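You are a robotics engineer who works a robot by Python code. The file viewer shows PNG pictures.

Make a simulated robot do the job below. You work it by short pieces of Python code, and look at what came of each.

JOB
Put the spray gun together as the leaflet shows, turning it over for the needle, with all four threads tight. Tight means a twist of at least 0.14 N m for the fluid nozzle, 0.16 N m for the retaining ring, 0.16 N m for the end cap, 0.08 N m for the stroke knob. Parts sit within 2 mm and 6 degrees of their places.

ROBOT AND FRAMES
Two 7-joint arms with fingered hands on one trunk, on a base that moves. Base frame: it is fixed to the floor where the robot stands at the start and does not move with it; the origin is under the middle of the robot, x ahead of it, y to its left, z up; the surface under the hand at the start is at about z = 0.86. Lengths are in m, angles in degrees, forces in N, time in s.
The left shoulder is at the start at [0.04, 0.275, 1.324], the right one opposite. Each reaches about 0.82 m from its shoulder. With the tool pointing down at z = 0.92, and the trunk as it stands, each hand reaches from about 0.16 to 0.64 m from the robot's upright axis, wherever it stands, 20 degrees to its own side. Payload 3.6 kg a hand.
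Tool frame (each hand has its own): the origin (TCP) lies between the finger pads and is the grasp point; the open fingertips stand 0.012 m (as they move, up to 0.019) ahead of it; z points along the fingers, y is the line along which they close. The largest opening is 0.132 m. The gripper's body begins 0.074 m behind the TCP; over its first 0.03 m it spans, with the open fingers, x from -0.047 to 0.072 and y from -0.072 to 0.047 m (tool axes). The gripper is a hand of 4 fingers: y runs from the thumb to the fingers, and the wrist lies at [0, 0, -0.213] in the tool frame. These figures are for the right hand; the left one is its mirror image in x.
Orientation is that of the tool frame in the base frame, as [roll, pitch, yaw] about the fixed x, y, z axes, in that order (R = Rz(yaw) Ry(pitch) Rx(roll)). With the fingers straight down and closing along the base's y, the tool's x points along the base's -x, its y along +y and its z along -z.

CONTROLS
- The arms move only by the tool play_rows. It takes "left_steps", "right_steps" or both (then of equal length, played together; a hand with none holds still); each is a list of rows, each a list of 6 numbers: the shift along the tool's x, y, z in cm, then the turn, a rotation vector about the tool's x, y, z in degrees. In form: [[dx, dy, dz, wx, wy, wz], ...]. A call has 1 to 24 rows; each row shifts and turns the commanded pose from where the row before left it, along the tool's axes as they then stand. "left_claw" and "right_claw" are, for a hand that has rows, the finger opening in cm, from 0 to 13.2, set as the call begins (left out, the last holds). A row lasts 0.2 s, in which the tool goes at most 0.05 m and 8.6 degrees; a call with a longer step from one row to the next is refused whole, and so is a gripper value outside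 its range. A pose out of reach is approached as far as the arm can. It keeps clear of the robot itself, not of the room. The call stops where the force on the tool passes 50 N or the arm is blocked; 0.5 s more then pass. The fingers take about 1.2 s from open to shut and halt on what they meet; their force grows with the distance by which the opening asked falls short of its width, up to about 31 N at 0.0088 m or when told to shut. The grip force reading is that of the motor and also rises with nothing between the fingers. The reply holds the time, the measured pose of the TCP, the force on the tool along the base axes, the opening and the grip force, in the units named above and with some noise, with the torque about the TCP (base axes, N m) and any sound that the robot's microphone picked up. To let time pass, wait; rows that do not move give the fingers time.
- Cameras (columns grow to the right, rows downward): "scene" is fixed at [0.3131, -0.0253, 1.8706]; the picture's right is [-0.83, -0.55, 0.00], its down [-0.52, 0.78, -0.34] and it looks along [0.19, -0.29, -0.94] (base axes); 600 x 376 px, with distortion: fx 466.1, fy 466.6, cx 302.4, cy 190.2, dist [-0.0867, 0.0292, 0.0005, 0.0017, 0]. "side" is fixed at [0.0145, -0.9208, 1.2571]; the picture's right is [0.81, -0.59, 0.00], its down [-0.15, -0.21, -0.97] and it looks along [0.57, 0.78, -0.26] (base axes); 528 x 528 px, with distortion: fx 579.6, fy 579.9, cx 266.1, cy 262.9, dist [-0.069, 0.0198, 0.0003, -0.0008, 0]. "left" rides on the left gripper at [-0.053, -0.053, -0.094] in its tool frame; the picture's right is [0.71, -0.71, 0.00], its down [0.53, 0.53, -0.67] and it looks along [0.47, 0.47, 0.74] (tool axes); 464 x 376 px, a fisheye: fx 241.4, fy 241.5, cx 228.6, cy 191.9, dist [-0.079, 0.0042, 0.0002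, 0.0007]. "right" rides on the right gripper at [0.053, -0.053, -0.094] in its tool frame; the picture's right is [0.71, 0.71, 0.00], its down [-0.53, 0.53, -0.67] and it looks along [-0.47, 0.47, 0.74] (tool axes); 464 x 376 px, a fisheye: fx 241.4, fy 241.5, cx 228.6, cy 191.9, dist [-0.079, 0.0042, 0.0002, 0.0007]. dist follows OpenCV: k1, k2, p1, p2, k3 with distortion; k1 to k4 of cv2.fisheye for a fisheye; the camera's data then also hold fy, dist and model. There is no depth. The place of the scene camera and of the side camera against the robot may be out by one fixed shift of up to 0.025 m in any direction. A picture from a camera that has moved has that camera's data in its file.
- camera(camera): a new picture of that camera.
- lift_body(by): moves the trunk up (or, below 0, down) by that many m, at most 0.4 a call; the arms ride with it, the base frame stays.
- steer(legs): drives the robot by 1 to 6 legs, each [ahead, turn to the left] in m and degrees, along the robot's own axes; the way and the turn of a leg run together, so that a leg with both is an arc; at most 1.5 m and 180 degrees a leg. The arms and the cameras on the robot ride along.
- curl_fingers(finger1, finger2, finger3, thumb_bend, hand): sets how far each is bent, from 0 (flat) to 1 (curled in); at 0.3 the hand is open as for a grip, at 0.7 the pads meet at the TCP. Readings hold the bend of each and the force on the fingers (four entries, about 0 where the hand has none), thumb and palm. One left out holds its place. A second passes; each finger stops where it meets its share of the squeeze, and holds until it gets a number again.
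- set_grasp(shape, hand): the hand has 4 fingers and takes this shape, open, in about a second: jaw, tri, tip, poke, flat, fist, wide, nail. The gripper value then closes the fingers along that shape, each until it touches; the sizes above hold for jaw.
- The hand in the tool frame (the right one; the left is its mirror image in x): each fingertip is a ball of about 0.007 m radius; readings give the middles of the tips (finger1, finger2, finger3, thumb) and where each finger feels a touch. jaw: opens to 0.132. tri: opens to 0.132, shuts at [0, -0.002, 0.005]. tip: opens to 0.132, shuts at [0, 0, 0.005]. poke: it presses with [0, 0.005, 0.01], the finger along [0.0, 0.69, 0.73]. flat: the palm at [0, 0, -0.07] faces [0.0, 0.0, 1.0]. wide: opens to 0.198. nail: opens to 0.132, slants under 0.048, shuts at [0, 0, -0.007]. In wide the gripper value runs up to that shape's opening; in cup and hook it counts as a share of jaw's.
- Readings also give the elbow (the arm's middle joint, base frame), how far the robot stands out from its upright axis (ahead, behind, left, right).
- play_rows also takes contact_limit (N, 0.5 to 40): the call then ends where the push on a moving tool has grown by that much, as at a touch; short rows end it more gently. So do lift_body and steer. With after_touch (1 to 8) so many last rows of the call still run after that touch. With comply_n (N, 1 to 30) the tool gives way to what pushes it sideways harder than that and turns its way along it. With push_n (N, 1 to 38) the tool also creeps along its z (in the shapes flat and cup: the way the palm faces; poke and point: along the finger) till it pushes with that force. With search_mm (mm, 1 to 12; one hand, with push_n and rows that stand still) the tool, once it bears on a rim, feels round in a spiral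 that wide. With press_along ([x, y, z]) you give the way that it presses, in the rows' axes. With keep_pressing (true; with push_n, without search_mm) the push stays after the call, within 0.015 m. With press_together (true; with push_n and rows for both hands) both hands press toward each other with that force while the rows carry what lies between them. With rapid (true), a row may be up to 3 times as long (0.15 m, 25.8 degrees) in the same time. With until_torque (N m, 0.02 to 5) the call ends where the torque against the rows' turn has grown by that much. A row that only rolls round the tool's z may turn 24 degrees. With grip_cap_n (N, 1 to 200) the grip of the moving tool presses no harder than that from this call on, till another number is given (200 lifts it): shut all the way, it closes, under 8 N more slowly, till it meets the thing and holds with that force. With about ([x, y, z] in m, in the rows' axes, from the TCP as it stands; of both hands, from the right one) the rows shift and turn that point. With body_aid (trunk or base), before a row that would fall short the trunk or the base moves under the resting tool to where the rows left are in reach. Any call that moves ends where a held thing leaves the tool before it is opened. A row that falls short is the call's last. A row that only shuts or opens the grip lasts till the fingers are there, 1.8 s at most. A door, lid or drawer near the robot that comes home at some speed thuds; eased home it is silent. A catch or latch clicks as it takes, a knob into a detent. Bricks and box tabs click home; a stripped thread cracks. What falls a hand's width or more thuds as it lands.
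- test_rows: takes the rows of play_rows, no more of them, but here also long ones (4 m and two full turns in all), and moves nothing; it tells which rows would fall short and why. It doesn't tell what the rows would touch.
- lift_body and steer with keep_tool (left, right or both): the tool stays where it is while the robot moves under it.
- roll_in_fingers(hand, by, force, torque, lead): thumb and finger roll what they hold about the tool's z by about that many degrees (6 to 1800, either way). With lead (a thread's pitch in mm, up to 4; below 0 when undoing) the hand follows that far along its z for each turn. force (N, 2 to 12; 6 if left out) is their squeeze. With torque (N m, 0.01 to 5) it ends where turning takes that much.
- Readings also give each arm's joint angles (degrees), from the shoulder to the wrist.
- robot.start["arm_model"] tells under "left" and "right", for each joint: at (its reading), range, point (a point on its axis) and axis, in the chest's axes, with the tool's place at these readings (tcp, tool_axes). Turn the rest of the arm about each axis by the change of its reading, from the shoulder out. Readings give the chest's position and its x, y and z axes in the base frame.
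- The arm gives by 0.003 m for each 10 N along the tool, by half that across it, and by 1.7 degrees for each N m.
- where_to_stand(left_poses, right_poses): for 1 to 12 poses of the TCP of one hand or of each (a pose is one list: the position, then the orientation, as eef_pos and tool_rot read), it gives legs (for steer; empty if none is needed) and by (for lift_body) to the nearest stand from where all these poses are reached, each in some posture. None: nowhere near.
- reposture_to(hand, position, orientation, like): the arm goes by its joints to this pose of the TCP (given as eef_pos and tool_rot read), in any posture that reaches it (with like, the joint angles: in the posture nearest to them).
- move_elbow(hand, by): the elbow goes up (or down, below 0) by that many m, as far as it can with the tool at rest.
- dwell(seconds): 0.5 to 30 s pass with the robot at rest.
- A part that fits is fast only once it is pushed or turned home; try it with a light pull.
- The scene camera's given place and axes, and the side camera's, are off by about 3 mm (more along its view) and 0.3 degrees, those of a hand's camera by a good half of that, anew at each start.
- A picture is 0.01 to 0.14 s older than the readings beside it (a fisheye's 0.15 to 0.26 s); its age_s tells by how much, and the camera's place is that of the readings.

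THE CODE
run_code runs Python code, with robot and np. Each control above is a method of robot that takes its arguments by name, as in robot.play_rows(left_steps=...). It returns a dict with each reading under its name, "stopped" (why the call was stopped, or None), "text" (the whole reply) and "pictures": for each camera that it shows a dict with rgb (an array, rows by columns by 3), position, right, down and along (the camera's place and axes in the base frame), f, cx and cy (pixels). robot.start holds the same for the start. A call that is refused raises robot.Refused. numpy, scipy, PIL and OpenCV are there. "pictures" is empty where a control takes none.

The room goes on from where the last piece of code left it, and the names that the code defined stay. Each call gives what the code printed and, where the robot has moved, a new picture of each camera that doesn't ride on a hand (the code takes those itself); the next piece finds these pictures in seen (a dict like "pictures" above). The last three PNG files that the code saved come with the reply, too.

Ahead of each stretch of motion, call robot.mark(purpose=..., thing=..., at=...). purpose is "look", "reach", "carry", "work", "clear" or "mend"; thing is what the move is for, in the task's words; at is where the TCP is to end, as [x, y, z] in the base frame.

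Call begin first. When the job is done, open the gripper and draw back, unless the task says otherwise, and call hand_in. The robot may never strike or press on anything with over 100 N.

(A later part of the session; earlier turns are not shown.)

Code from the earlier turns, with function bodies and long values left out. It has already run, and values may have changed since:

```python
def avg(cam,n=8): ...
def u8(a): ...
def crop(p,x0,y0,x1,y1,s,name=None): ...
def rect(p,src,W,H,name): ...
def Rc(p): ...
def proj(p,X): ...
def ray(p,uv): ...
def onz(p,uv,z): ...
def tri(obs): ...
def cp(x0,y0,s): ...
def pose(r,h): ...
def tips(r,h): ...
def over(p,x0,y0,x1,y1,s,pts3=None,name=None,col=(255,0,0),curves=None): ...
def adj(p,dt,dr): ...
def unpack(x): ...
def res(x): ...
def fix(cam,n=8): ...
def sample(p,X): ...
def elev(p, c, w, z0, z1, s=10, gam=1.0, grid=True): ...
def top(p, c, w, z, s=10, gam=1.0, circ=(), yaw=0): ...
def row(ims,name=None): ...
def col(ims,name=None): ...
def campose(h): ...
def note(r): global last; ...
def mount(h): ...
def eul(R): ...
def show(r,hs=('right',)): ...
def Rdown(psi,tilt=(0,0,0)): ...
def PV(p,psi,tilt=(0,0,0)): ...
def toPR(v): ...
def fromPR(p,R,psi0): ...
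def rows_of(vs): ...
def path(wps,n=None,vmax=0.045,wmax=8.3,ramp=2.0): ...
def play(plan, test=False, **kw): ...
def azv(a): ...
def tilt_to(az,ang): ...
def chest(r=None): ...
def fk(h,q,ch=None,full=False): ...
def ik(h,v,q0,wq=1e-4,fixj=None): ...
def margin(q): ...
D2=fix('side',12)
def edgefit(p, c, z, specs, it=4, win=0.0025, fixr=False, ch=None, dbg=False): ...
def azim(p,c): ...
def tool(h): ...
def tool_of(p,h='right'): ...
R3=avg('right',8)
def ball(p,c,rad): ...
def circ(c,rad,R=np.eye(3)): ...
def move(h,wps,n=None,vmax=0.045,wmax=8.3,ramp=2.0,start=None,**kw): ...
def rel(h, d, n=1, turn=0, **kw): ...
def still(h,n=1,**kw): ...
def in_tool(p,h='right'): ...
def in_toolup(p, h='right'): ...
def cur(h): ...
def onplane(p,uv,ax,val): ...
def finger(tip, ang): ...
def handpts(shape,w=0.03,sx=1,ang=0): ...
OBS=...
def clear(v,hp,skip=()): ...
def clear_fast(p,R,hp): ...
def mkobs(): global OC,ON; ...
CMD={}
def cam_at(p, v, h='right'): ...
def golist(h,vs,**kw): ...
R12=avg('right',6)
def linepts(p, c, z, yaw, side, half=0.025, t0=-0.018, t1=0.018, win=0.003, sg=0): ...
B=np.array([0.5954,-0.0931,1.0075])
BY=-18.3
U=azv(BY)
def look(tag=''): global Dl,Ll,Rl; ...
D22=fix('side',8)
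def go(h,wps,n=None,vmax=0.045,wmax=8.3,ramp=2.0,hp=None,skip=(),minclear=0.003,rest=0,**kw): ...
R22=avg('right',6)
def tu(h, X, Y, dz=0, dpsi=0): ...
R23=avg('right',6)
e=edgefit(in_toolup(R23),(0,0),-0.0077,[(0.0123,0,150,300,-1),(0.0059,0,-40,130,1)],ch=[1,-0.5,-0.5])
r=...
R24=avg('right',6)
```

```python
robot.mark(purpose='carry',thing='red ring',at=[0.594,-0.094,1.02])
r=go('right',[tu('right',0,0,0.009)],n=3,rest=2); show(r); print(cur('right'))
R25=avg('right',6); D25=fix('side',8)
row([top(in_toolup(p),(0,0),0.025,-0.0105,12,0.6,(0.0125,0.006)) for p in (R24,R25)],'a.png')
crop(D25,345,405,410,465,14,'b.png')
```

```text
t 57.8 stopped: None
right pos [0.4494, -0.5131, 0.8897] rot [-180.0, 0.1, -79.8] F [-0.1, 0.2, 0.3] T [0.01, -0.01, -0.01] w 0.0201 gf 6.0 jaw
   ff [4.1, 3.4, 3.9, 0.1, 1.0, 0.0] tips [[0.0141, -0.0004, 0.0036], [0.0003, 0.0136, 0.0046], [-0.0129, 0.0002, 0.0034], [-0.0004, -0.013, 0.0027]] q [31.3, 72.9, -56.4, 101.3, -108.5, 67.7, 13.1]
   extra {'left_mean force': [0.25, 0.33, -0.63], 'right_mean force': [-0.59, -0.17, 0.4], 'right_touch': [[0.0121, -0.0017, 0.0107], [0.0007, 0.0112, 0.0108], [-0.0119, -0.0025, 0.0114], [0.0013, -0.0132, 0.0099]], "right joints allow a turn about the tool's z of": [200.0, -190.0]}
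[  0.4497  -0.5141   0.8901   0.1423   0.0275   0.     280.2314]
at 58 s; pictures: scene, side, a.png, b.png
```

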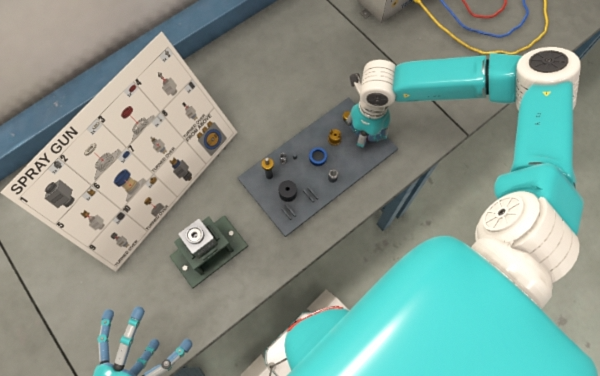

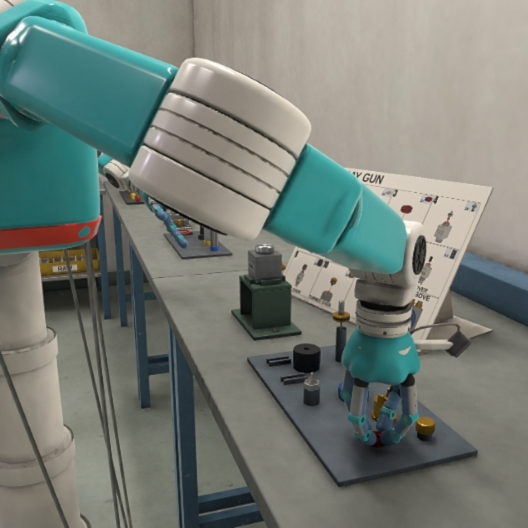

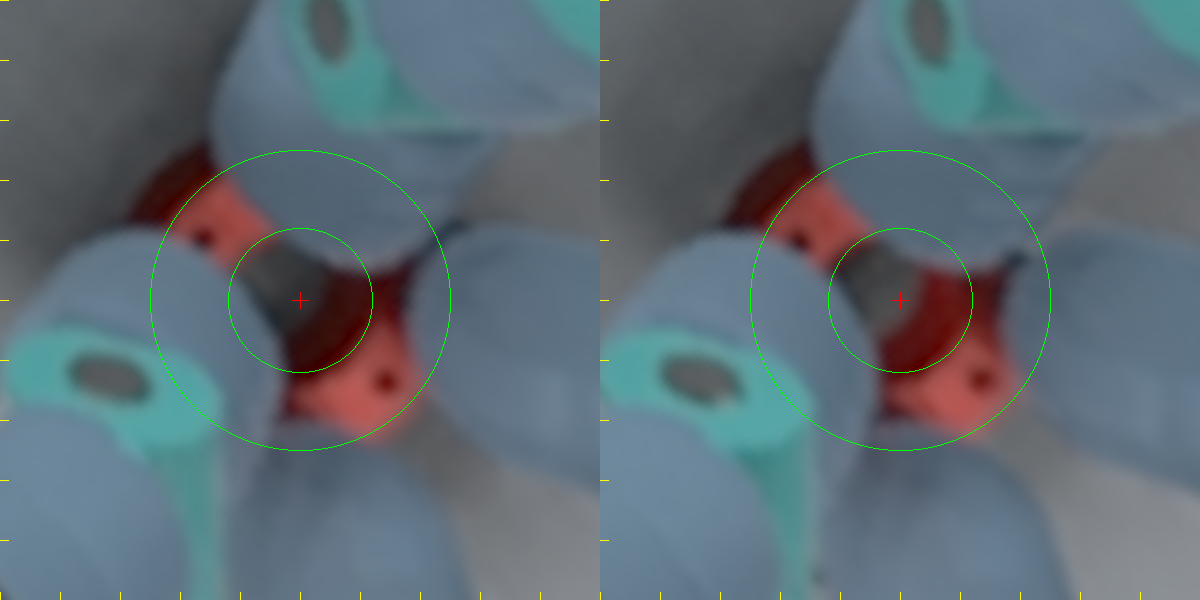

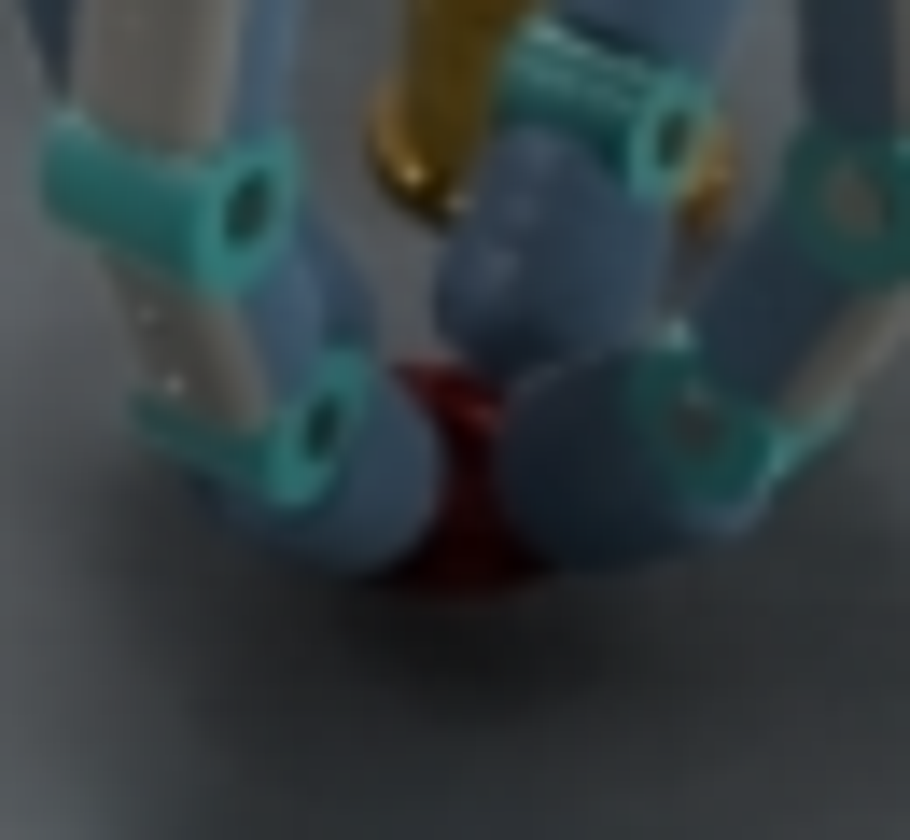

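```python
del OBS['red']; OBS['body']=((0.594,-0.094),0.036,0.94,0.997); mkobs()
r=go('right',[PV([0.452,-0.508,0.93],282),PV([0.50,-0.36,1.01],291),PV([0.56,-0.17,1.058],299),PV([0.594,-0.094,1.058],301)],vmax=0.034,ramp=3,hp=handpts('jaw',0.015,ang=45),rest=2); show(r); m=cur('right'); print(m)
R26=avg('right',8); vv=CMD['right'].copy(); vv[2]=m[2]; vv[3:6]=m[3:6]; q=cam_at(R26,vv); c=vv[:3]
def bodyfit(q,c,z=0.9967,yaw=None,sides=((0,-0.02,0.02),(1,-0.022,0.0),(3,0.0,0.022)),v=True):
    yaw=BY if yaw is None else yaw; c=np.array(c[:3],float)
    for it in range(2):
        L=[linepts(q,c,z,yaw,sd_,t0=a,t1=b,win=0.004 if it==0 else 0.002) for sd_,a,b in sides]
        w=L[1][0]+L[2][0]
        c=c+azv(yaw)*(L[0][0]-w/2)+azv(yaw+90)*(L[1][0]-L[2][0])/2
    if v: print('body',c,'width',round(w,5),np.round(L,4).tolist())
    return c
cb=bodyfit(q,c)
print(edgefit(q,cb,1.005,[(0.006,0,-100,80,1)],win=0.0015),edgefit(q,cb,1.0075,[(0.0135,0,-70,40,-1)],win=0.0015,fixr=True))
row([top(q,cb,0.03,1.0075,11,0.7,(0.0165,0.0135),BY),top(in_toolup(R26),(0,0),0.03,-0.0105,11,0.6,(0.0125,0.006))],'a.png')
```

```text
clearance (np.float64(0.019085848984049178), 'aircap') rows 18
t 61.9 stopped: None
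right pos [0.5939, -0.0932, 1.0575] rot [-179.9, 0.3, -58.8] F [0.1, 0.7, -1.4] T [0.0, -0.01, 0.01] w 0.0201 gf 5.9 jaw
   ff [3.8, 2.8, 3.6, 0.0, 1.4, 0.0] tips [[0.0141, -0.0004, 0.0036], [0.0004, 0.012, 0.0043], [-0.0129, 0.0002, 0.0034], [-0.0004, -0.013, 0.0027]] q [75.6, 16.3, -63.1, 83.6, -105.1, 97.2, 34.9]
   extra {'left_mean force': [0.03, 0.03, 0.19], 'right_mean force': [0.86, 0.28, -0.25], 'right_touch': [[0.0114, -0.0025, 0.0109], [-0.0001, 0.0109, 0.011], [-0.0123, -0.0021, 0.0105], [0.0001, -0.0144, 0.0099]], "right joints allow a turn about the tool's z of": [140.0, -200.0]}
[  0.5941  -0.0936   1.0571   0.3094   0.0212   0.     301.1998]
body [ 0.5937 -0.0935  1.0571] width 0.05074 [[0.0252, -0.8638, 0.1165], [0.0254, 1.5069, 0.0427], [0.0253, -1.389, 0.1652]]
(array([ 0.594 , -0.0931,  1.005 ]), array([0.0061]), 0.17302178203082963) (array([ 0.5934, -0.0934,  1.0075]), array([0.0135]), 0.16351067356255944)
at 62 s; pictures: scene, side, a.png
```

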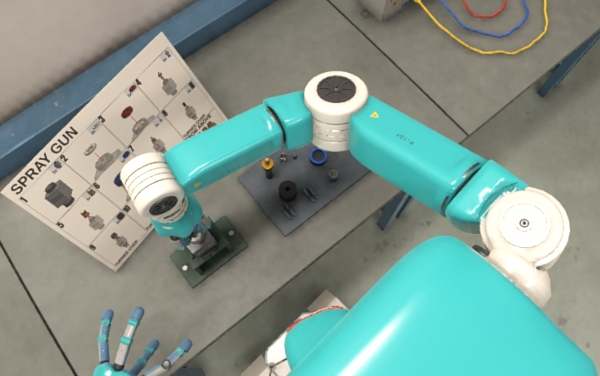

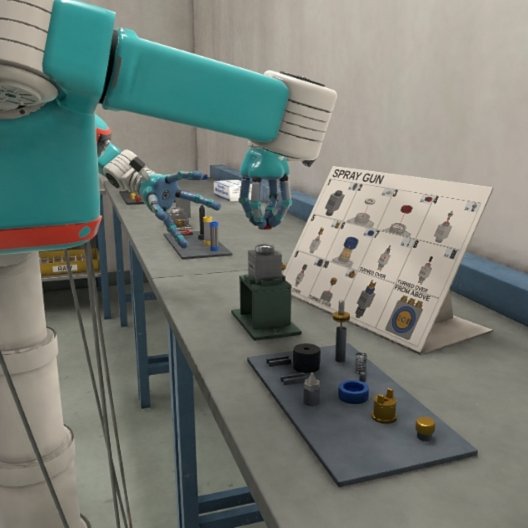

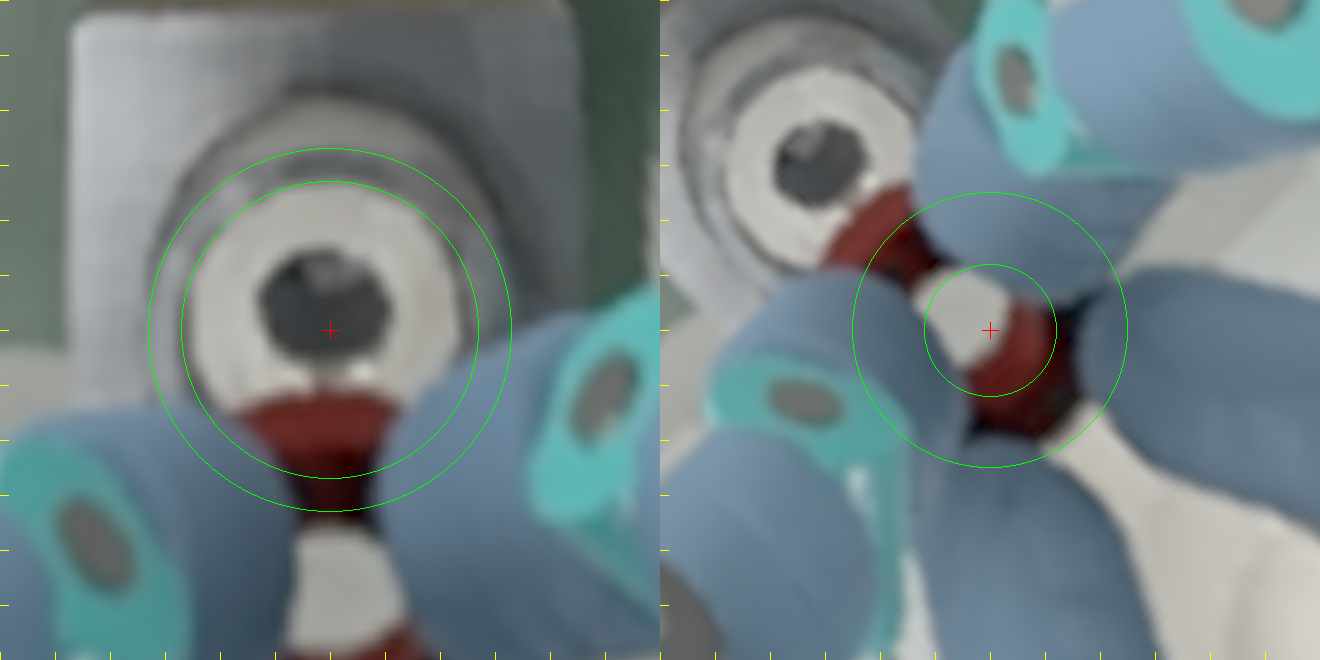

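```python
CMD['right'][2]=1.0572
r=go('right',[PV([0.5934,-0.0944,1.0265],301)],n=4,rest=2); show(r); m=cur('right'); print(m)
def neckview(zt=None,name='a.png',gam=0.6):
    global q,cb
    look(); m=cur('right'); vv=CMD['right'].copy(); vv[3:6]=m[3:6]
    if zt is not None: vv[2]=zt
    q=cam_at(Rl,vv); c=vv[:3]
    row([top(q,c,0.03,1.0075,11,gam,(0.0165,0.0135),BY),top(q,c,0.03,0.9967,11,gam,(0.0165,0.025),BY)],name)
    row([elev(Dl,B,0.035,0.98,1.05,10,0.7),elev(Ll,B,0.035,0.98,1.05,10,0.6)],'b.png')
neckview(); cb=bodyfit(q,CMD['right'],sides=((0,-0.02,0.02),(1,-0.022,-0.012),(3,0.014,0.022)))
```

```text
t 63.2 stopped: None
right pos [0.593, -0.0938, 1.0282] rot [-179.9, 0.3, -58.8] F [-1.0, -0.5, -0.1] T [-0.02, -0.03, -0.04] w 0.0201 gf 6.1 jaw
   ff [3.8, 2.9, 3.6, 0.0, 1.4, 0.1] tips [[0.0141, -0.0004, 0.0036], [0.0004, 0.012, 0.0043], [-0.0129, 0.0002, 0.0034], [-0.0004, -0.013, 0.0027]] q [73.2, 15.8, -65.3, 82.8, -107.3, 94.5, 34.3]
   extra {'left_mean force': [-0.15, 0.47, -0.25], 'right_mean force': [0.12, -0.04, -0.18], 'right_touch': [[0.0116, -0.002, 0.0112], [0.0003, 0.0114, 0.0109], [-0.0119, -0.0019, 0.0108], [0.0003, -0.0139, 0.0098]], "right joints allow a turn about the tool's z of": [150.0, -200.0]}
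[  0.5936  -0.0945   1.0278   0.2856   0.0355   0.     301.2133]
body [ 0.5849 -0.0981  1.0265] width 0.04713 [[0.0242, -0.4246, 0.5901], [0.024, 1.0303, 0.3289], [0.0231, 0.7878, 0.1497]]
at 63 s; pictures: scene, side, a.png, b.png
```

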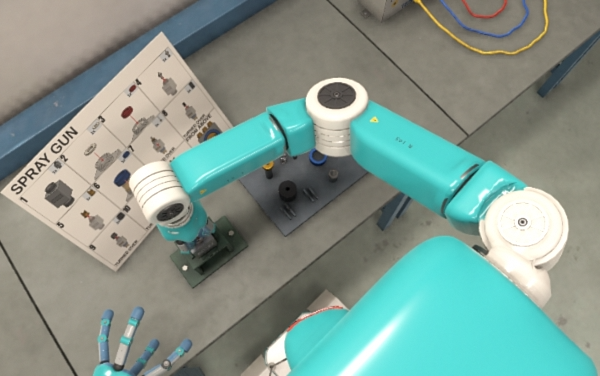

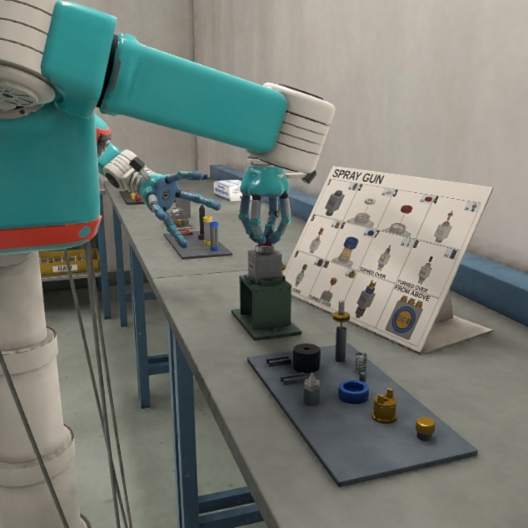

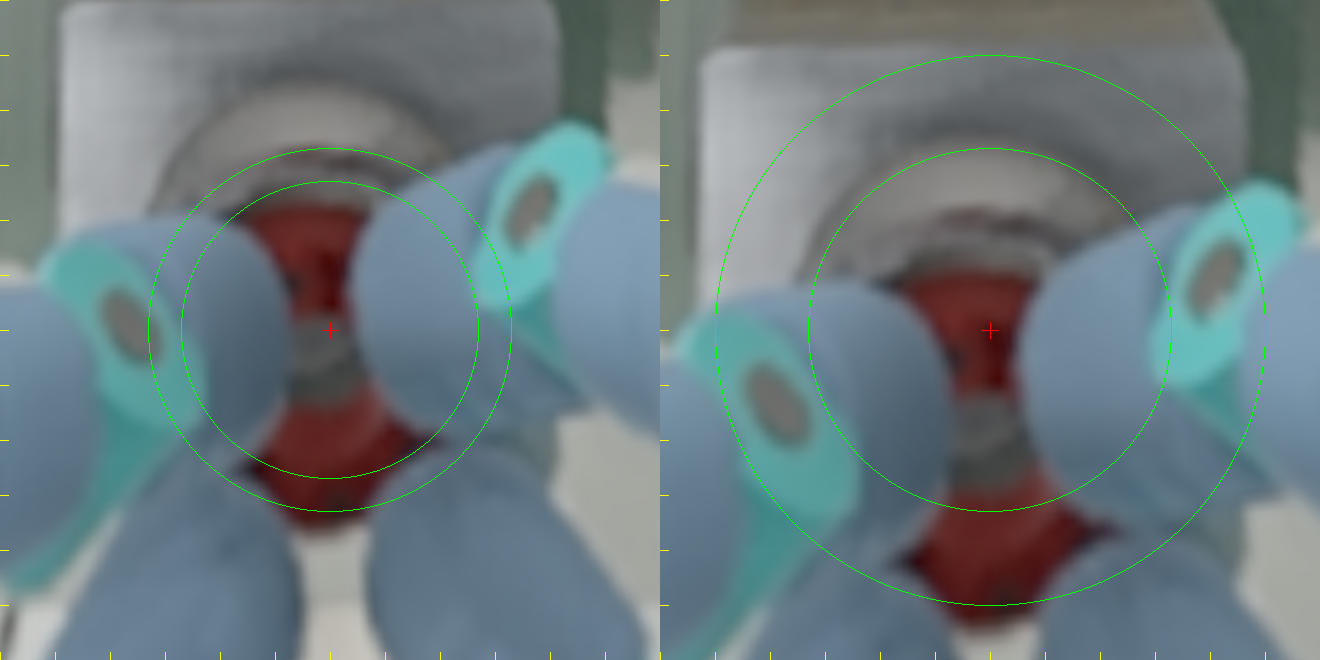

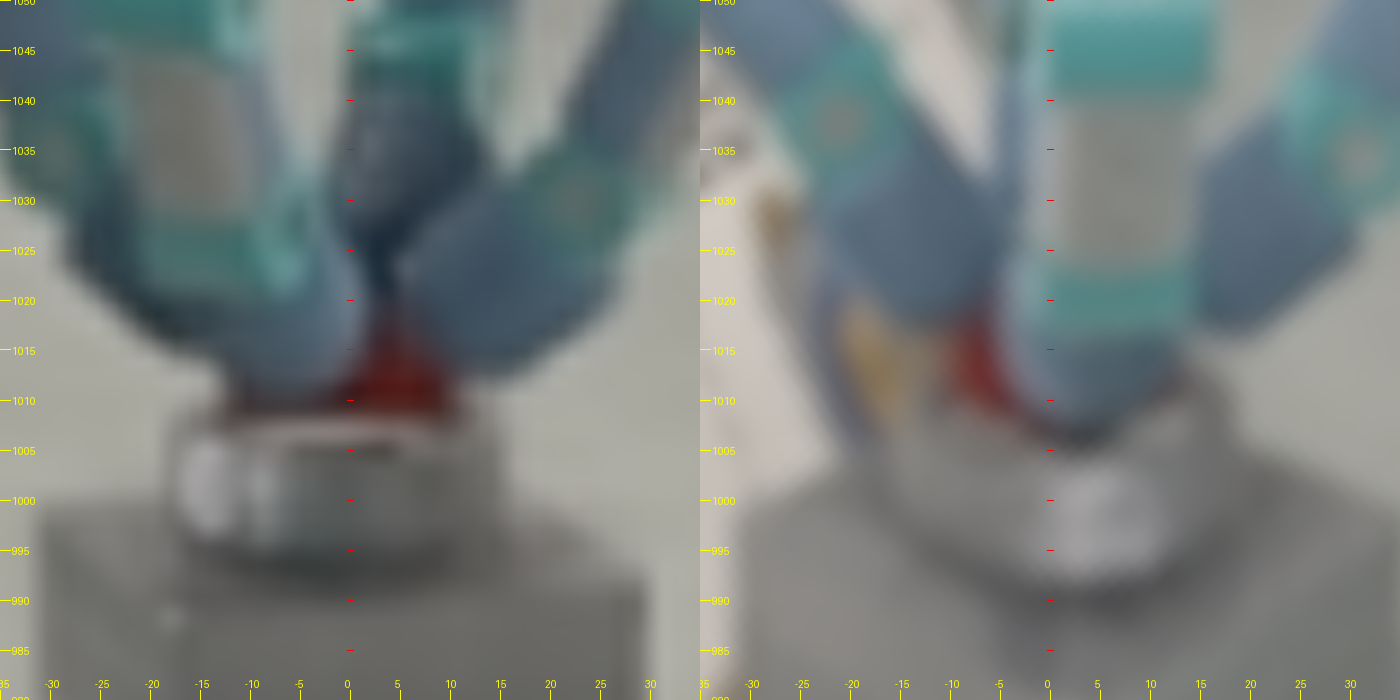

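```python
t=CMD['right'].copy(); t[:3]+=-0.0002*U; t[2]-=0.003
r=go('right',[t],n=2)
r=still('right',5,push_n=2.5); show(r); m=cur('right'); print(m)
neckview(m[2])
```

```text
t 65.1 stopped: None
right pos [0.5923, -0.0938, 1.0221] rot [-179.8, 0.3, -58.8] F [0.3, 0.6, 1.9] T [0.0, 0.04, 0.02] w 0.0202 gf 5.7 jaw
   ff [4.3, 3.7, 4.3, 0.1, 1.4, 0.0] tips [[0.0141, -0.0004, 0.0036], [0.0004, 0.012, 0.0043], [-0.0129, 0.0002, 0.0034], [-0.0004, -0.013, 0.0027]] q [72.8, 15.6, -65.8, 82.6, -107.7, 93.9, 34.2]
   extra {'left_mean force': [0.17, 0.1, 0.25], 'right_mean force': [-0.08, -0.66, 1.52], 'right_touch': [[0.0121, -0.002, 0.0114], [-0.0001, 0.0104, 0.0114], [-0.0122, -0.0021, 0.0097], [-0.0007, -0.0142, 0.0108]], "right joints allow a turn about the tool's z of": [150.0, -200.0]}
[  0.5926  -0.095    1.0226   0.3198   0.0094   0.     301.226 ]
at 65 s; pictures: scene, side, a.png, b.png
```

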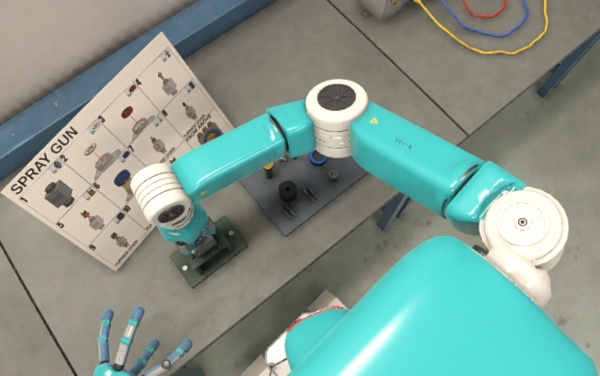

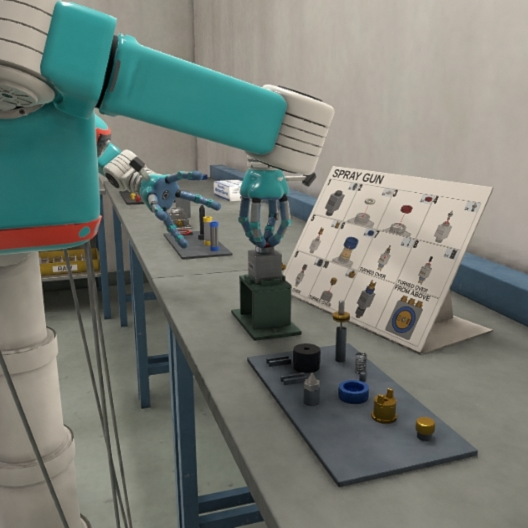

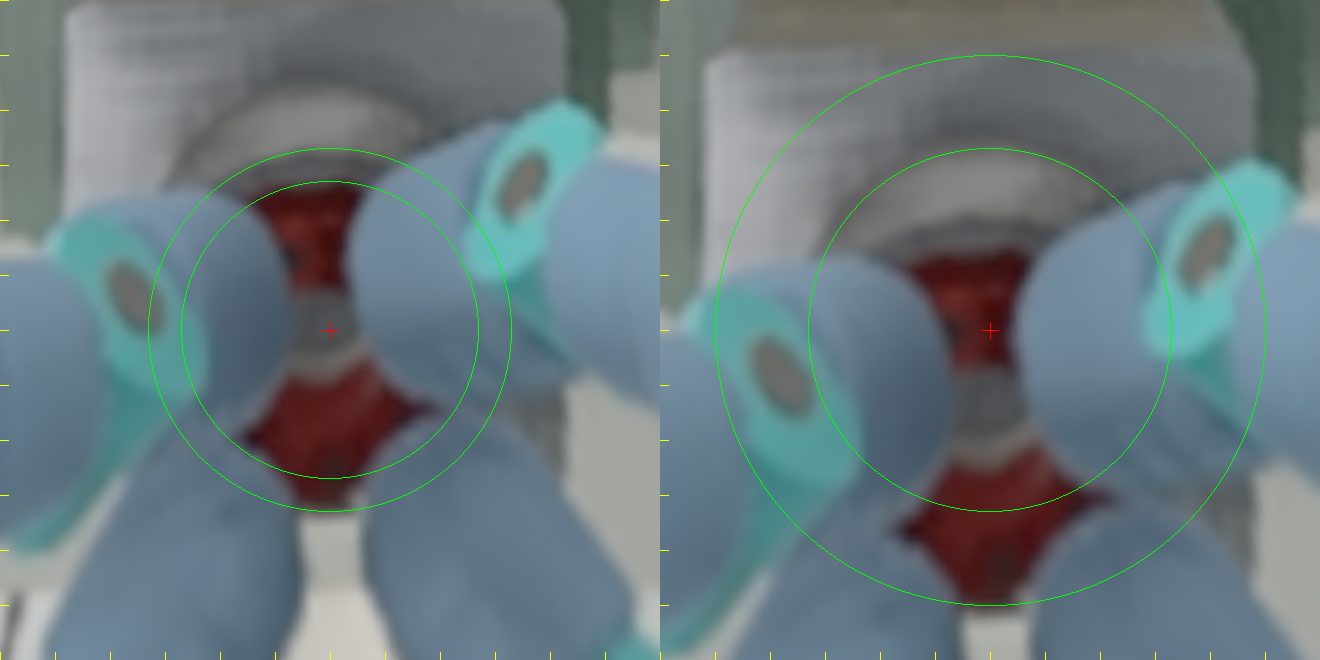

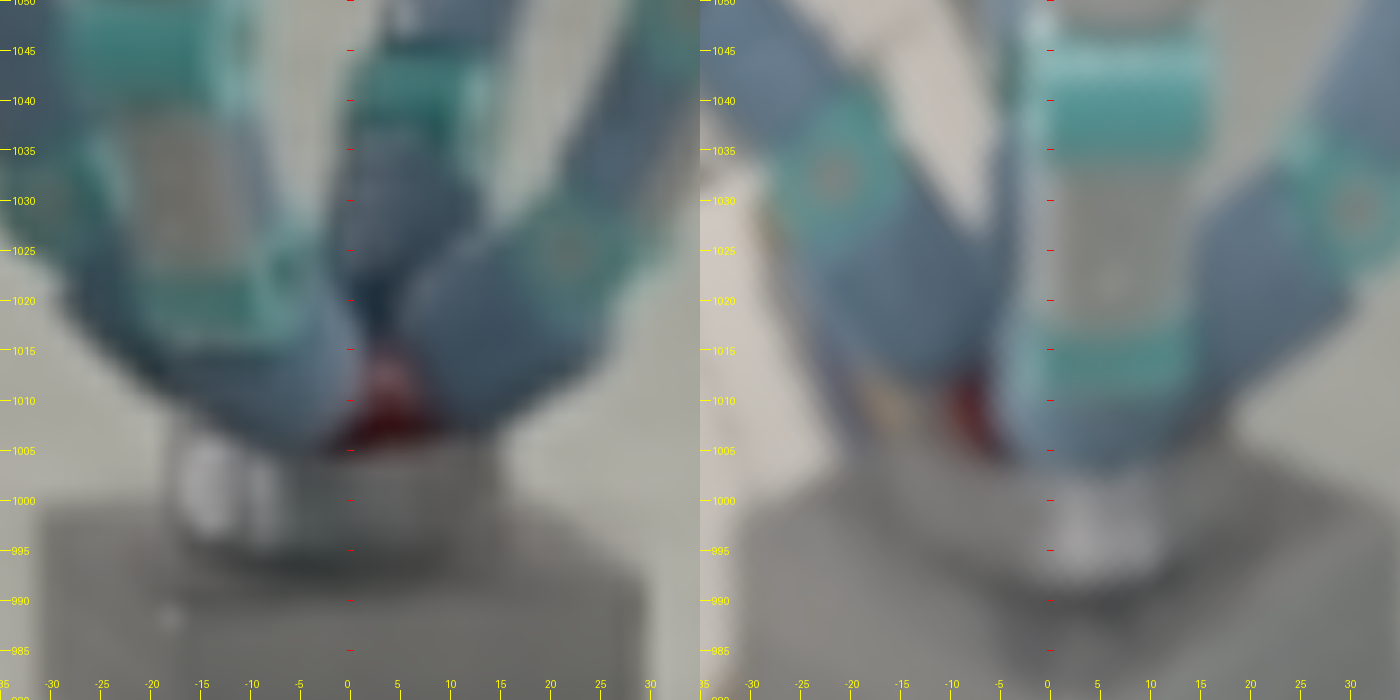

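```python
robot.mark(purpose='clear',thing='red ring',at=[0.593,-0.0945,1.062])
CMD['right'][2]=1.022
t=CMD['right'].copy(); vs=[]
for dz in (0.0005,0.0008,0.001,0.002,0.008,0.022,0.034,0.040,0.040):
    w=t.copy(); w[2]+=dz; vs.append(w)
r=golist('right',vs,right_claw=3.2); show(r); m=cur('right'); print(m)
look(); R27=Rl
vv=CMD['right'].copy(); vv[3:6]=m[3:6]; q=cam_at(R27,vv); cb=bodyfit(q,CMD['right'])
for z in (1.010,1.011,1.012): print(edgefit(q,cb,z,[(0.0123,0,90,240,-1),(0.0059,0,-100,70,1)],ch=[1,-0.5,-0.5]))
row([top(q,cb,0.03,1.011,11,0.7,(0.0125,0.006),BY),elev(Dl,B,0.03,0.98,1.04,11,0.7)],'a.png')
```

```text
t 67.7 stopped: None
right pos [0.592, -0.0939, 1.0626] rot [-179.8, 0.2, -58.8] F [-0.2, 0.9, -1.4] T [-0.04, 0.02, -0.02] w 0.0323 gf 0.0 jaw
   ff [0.0, 0.1, 0.0, 0.1, 0.0, 0.0] tips [[0.0225, 0.0001, 0.0046], [0.0002, 0.0215, 0.0052], [-0.0232, 0.0003, 0.0044], [0.0002, -0.0228, 0.0058]] q [76.1, 16.8, -63.1, 84.4, -104.4, 97.4, 35.4]
   extra {"right joints allow a turn about the tool's z of": [140.0, -210.0]}
[  0.5919  -0.0943   1.0626   0.2918  -0.0667   0.     301.2072]
body [ 0.5932 -0.0932  1.062 ] width 0.05047 [[0.025, -1.364, 0.3671], [0.0254, 1.5286, 0.0431], [0.0251, 1.2696, 0.1463]]
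(array([ 0.5925, -0.093 ,  1.01  ]), array([0.0128, 0.0062]), 0.15519519732017528)
(array([ 0.593 , -0.0932,  1.011 ]), array([0.0127, 0.0061]), 0.15733010960155247)
(array([ 0.5935, -0.0933,  1.012 ]), array([0.0126, 0.0061]), 0.15665947963643645)
at 68 s; pictures: scene, side, a.png
```

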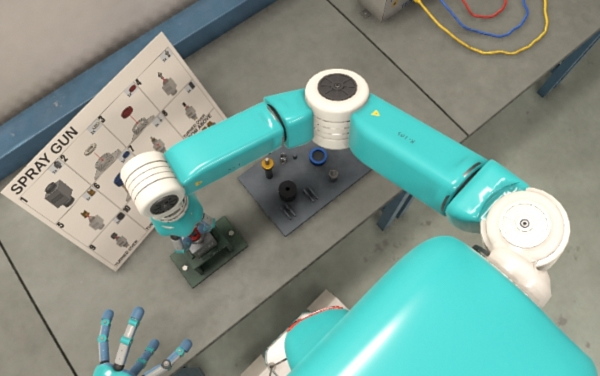

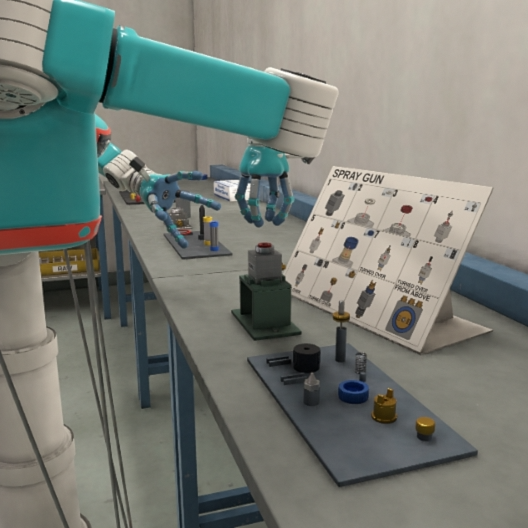

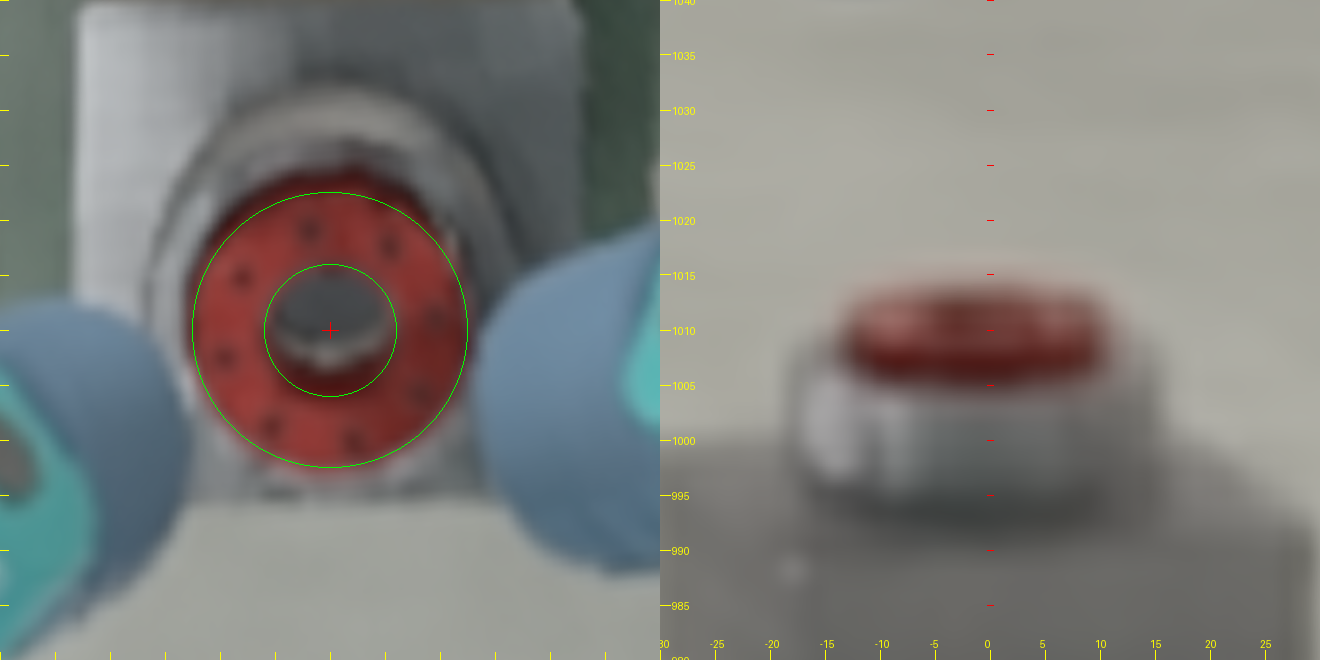

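```python
B=np.array([0.5932,-0.0935,1.0075]); OBS['neck']=((0.5932,-0.0935),0.0165,0.99,1.012); mkobs()
robot.mark(purpose='reach',thing='fluid nozzle',at=[0.459,-0.386,0.898])
hpj=handpts('jaw',0.032,ang=40)
wps=[PV([0.55,-0.20,1.045],345),PV([0.47,-0.36,0.99],420),PV([0.459,-0.386,0.932],455)]
pr=path([CMD['right']]+wps); print(len(pr)); rr=play({'right':pr},test=True)
if 'right hand would fall short' not in rr:
    r=go('right',wps,hp=hpj,rest=2); show(r); m=cur('right'); print(m)
    R28=avg('right',8); vv=CMD['right'].copy(); vv[2:6]=m[2:6]; q=cam_at(R28,vv)
    row([top(q,(0.459,-0.386),0.025,0.896,13,0.6,(0.009,0.0104)),elev(q,(0.459,-0.386),0.025,0.865,0.92,12,0.6)],'a.png')
```

```text
22
every row is in reach
right fingertips at the last pose, as now bent (base frame): [[0.457, -0.364, 0.927], [0.481, -0.384, 0.927], [0.461, -0.408, 0.927], [0.436, -0.388, 0.927]]
clearance (np.float64(0.01616586658691508), 'noz') rows 21
t 72.6 stopped: None
right pos [0.4589, -0.3851, 0.9322] rot [-179.7, -0.1, 95.0] F [-0.6, -0.5, -0.6] T [0.01, 0.02, 0.0] w 0.0323 gf 0.1 jaw
   ff [0.1, 0.0, 0.0, 0.1, 0.0, 0.1] tips [[0.0225, 0.0001, 0.0046], [0.0002, 0.0215, 0.0052], [-0.0232, 0.0003, 0.0044], [0.0002, -0.0228, 0.0058]] q [52.4, 68.1, -76.3, 117.2, -110.0, 70.8, -134.2]
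   extra {'left_mean force': [0.0, -0.13, 0.18], 'right_mean force': [-0.23, -0.13, 0.21], "right joints allow a turn about the tool's z of": [330.0, -40.0]}
[  0.4583  -0.3857   0.9318   0.0901   0.309    0.     455.0012]
at 73 s; pictures: scene, side, a.png
```

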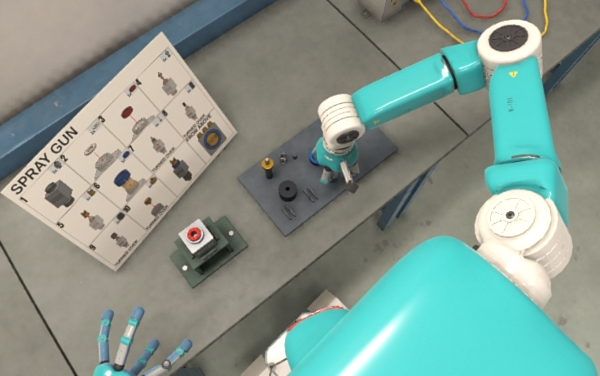

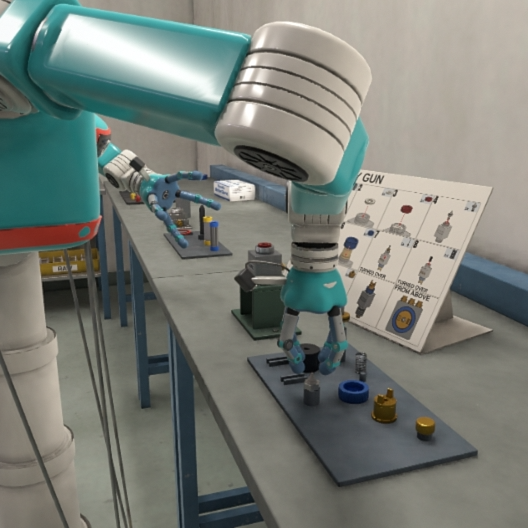

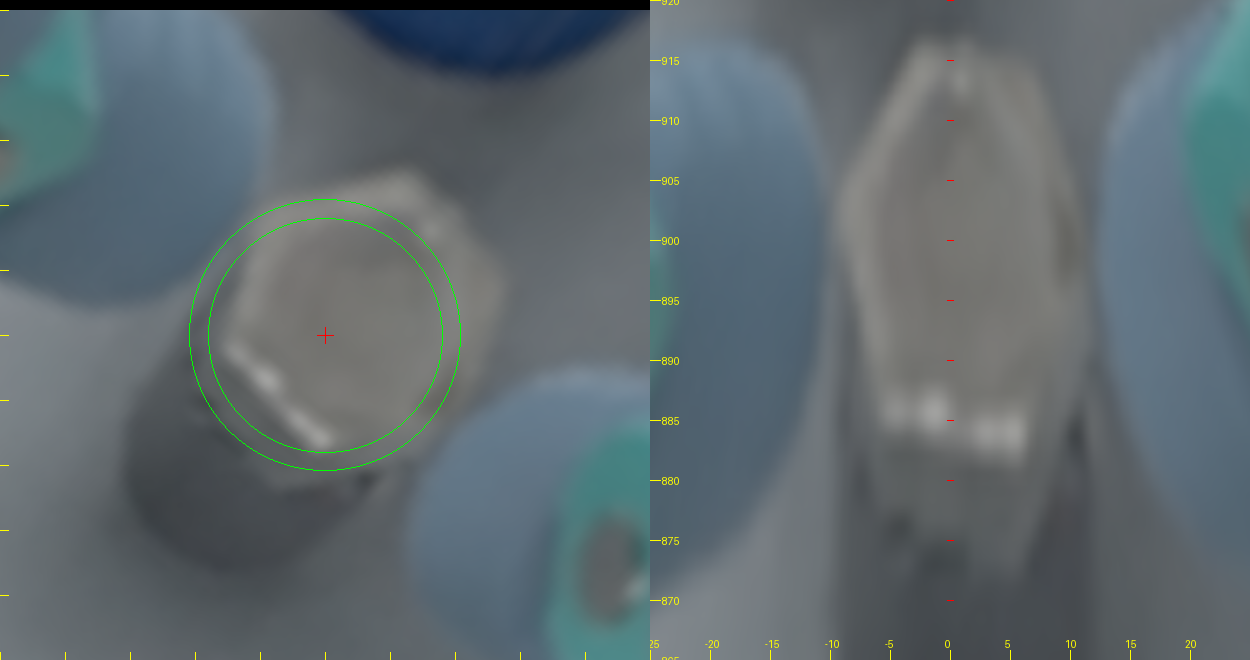

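```python
CMD['right'][2]=0.932; CMD['right'][3:6]=[0.05,0.2,0]
r=go('right',[PV([0.4598,-0.3878,0.900],478.4)],n=5,rest=2); show(r); m=cur('right'); print(m)
R29=avg('right',8); D29=fix('side',8)
T_=np.array(r['right_fingertips']); tq=in_toolup(R29)
row([top(tq,(0,0),0.035,-0.002,10,0.6,(0.0095,0.011)),over(in_tool(R29),165,125,295,245,5,[[0,0,0.002],[0,0,-0.0115]],curves=[ball(in_tool(R29),c,0.007) for c in T_])],'a.png')
elev(D29,(0.4597,-0.3855),0.045,0.865,0.93,12,0.7).save('b.png')
```

```text
t 74.4 stopped: None
right pos [0.4602, -0.3874, 0.8994] rot [-179.9, 0.0, 118.4] F [0.4, 1.3, 0.0] T [0.02, 0.0, -0.02] w 0.0323 gf 0.0 jaw
   ff [0.1, 0.0, 0.1, 0.1, 0.1, 0.0] tips [[0.0225, 0.0001, 0.0046], [0.0002, 0.0215, 0.0052], [-0.0232, 0.0003, 0.0044], [0.0002, -0.0228, 0.0058]] q [51.9, 65.8, -80.5, 113.3, -112.9, 66.6, -157.7]
   extra {'left_mean force': [0.16, -0.56, 0.15], 'right_mean force': [-0.18, -0.26, -0.22], "right joints allow a turn about the tool's z of": [360.0, -20.0]}
[  0.4597  -0.3873   0.8994  -0.0259   0.0692   0.     478.439 ]
at 74 s; pictures: scene, side, a.png, b.png
```

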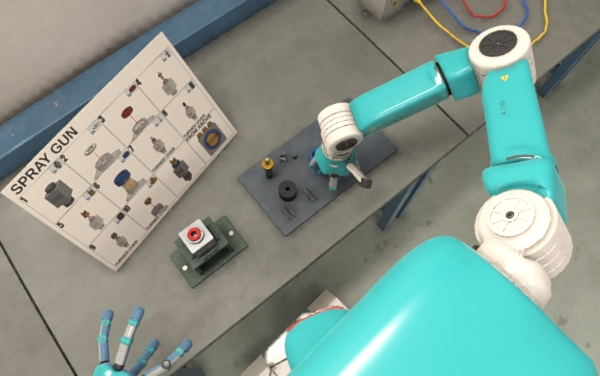

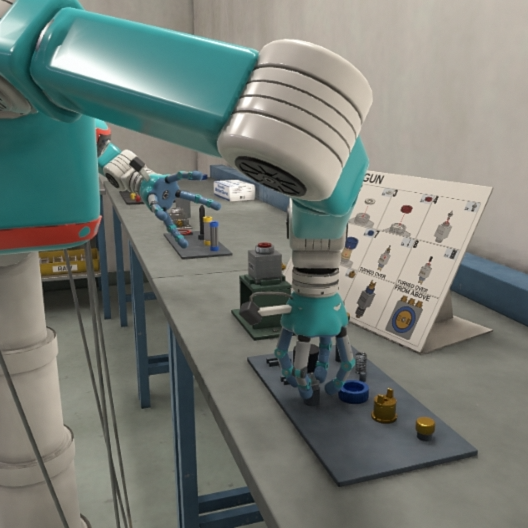

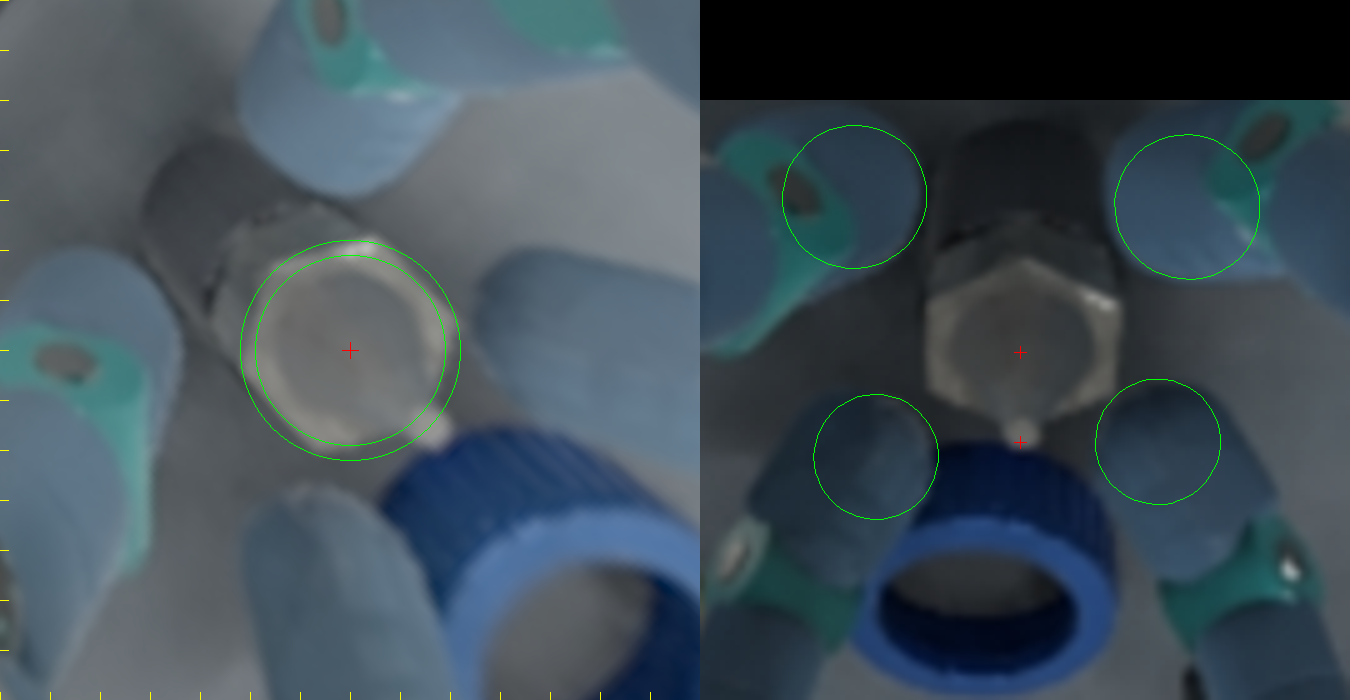

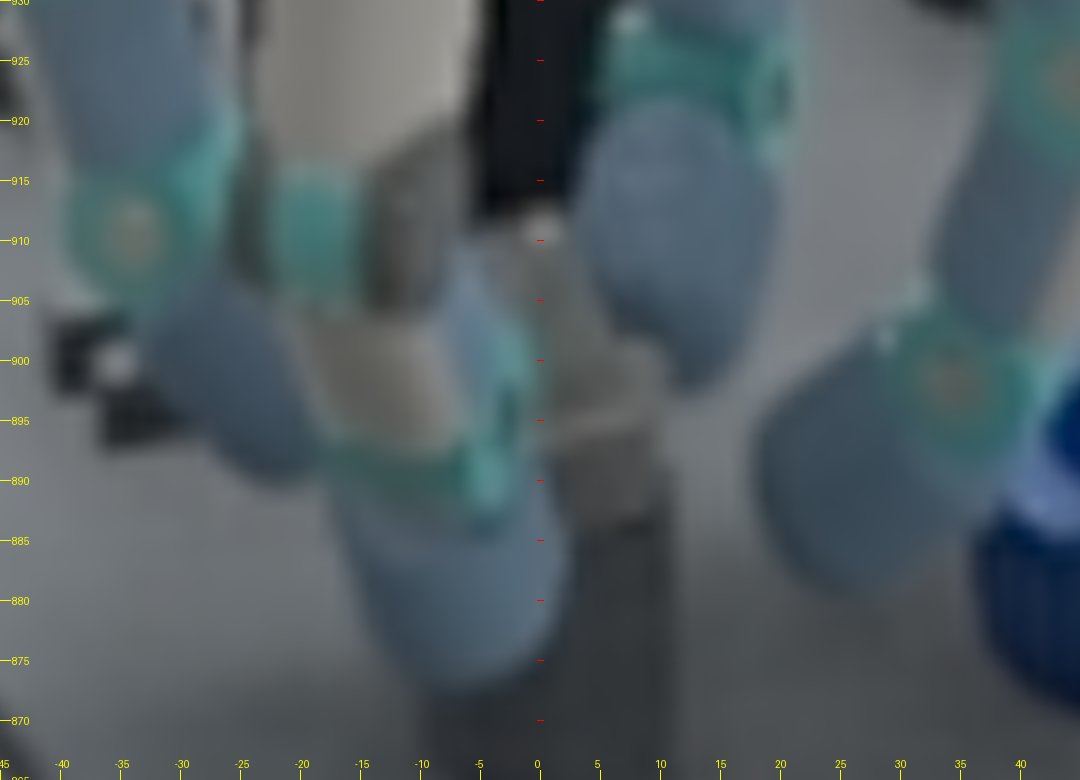

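```python
crop(R29,100,90,370,330,5,'a.png')
crop(R12,100,90,370,330,5,'b.png')
```

```text
at 74 s; pictures: a.png, b.png
```

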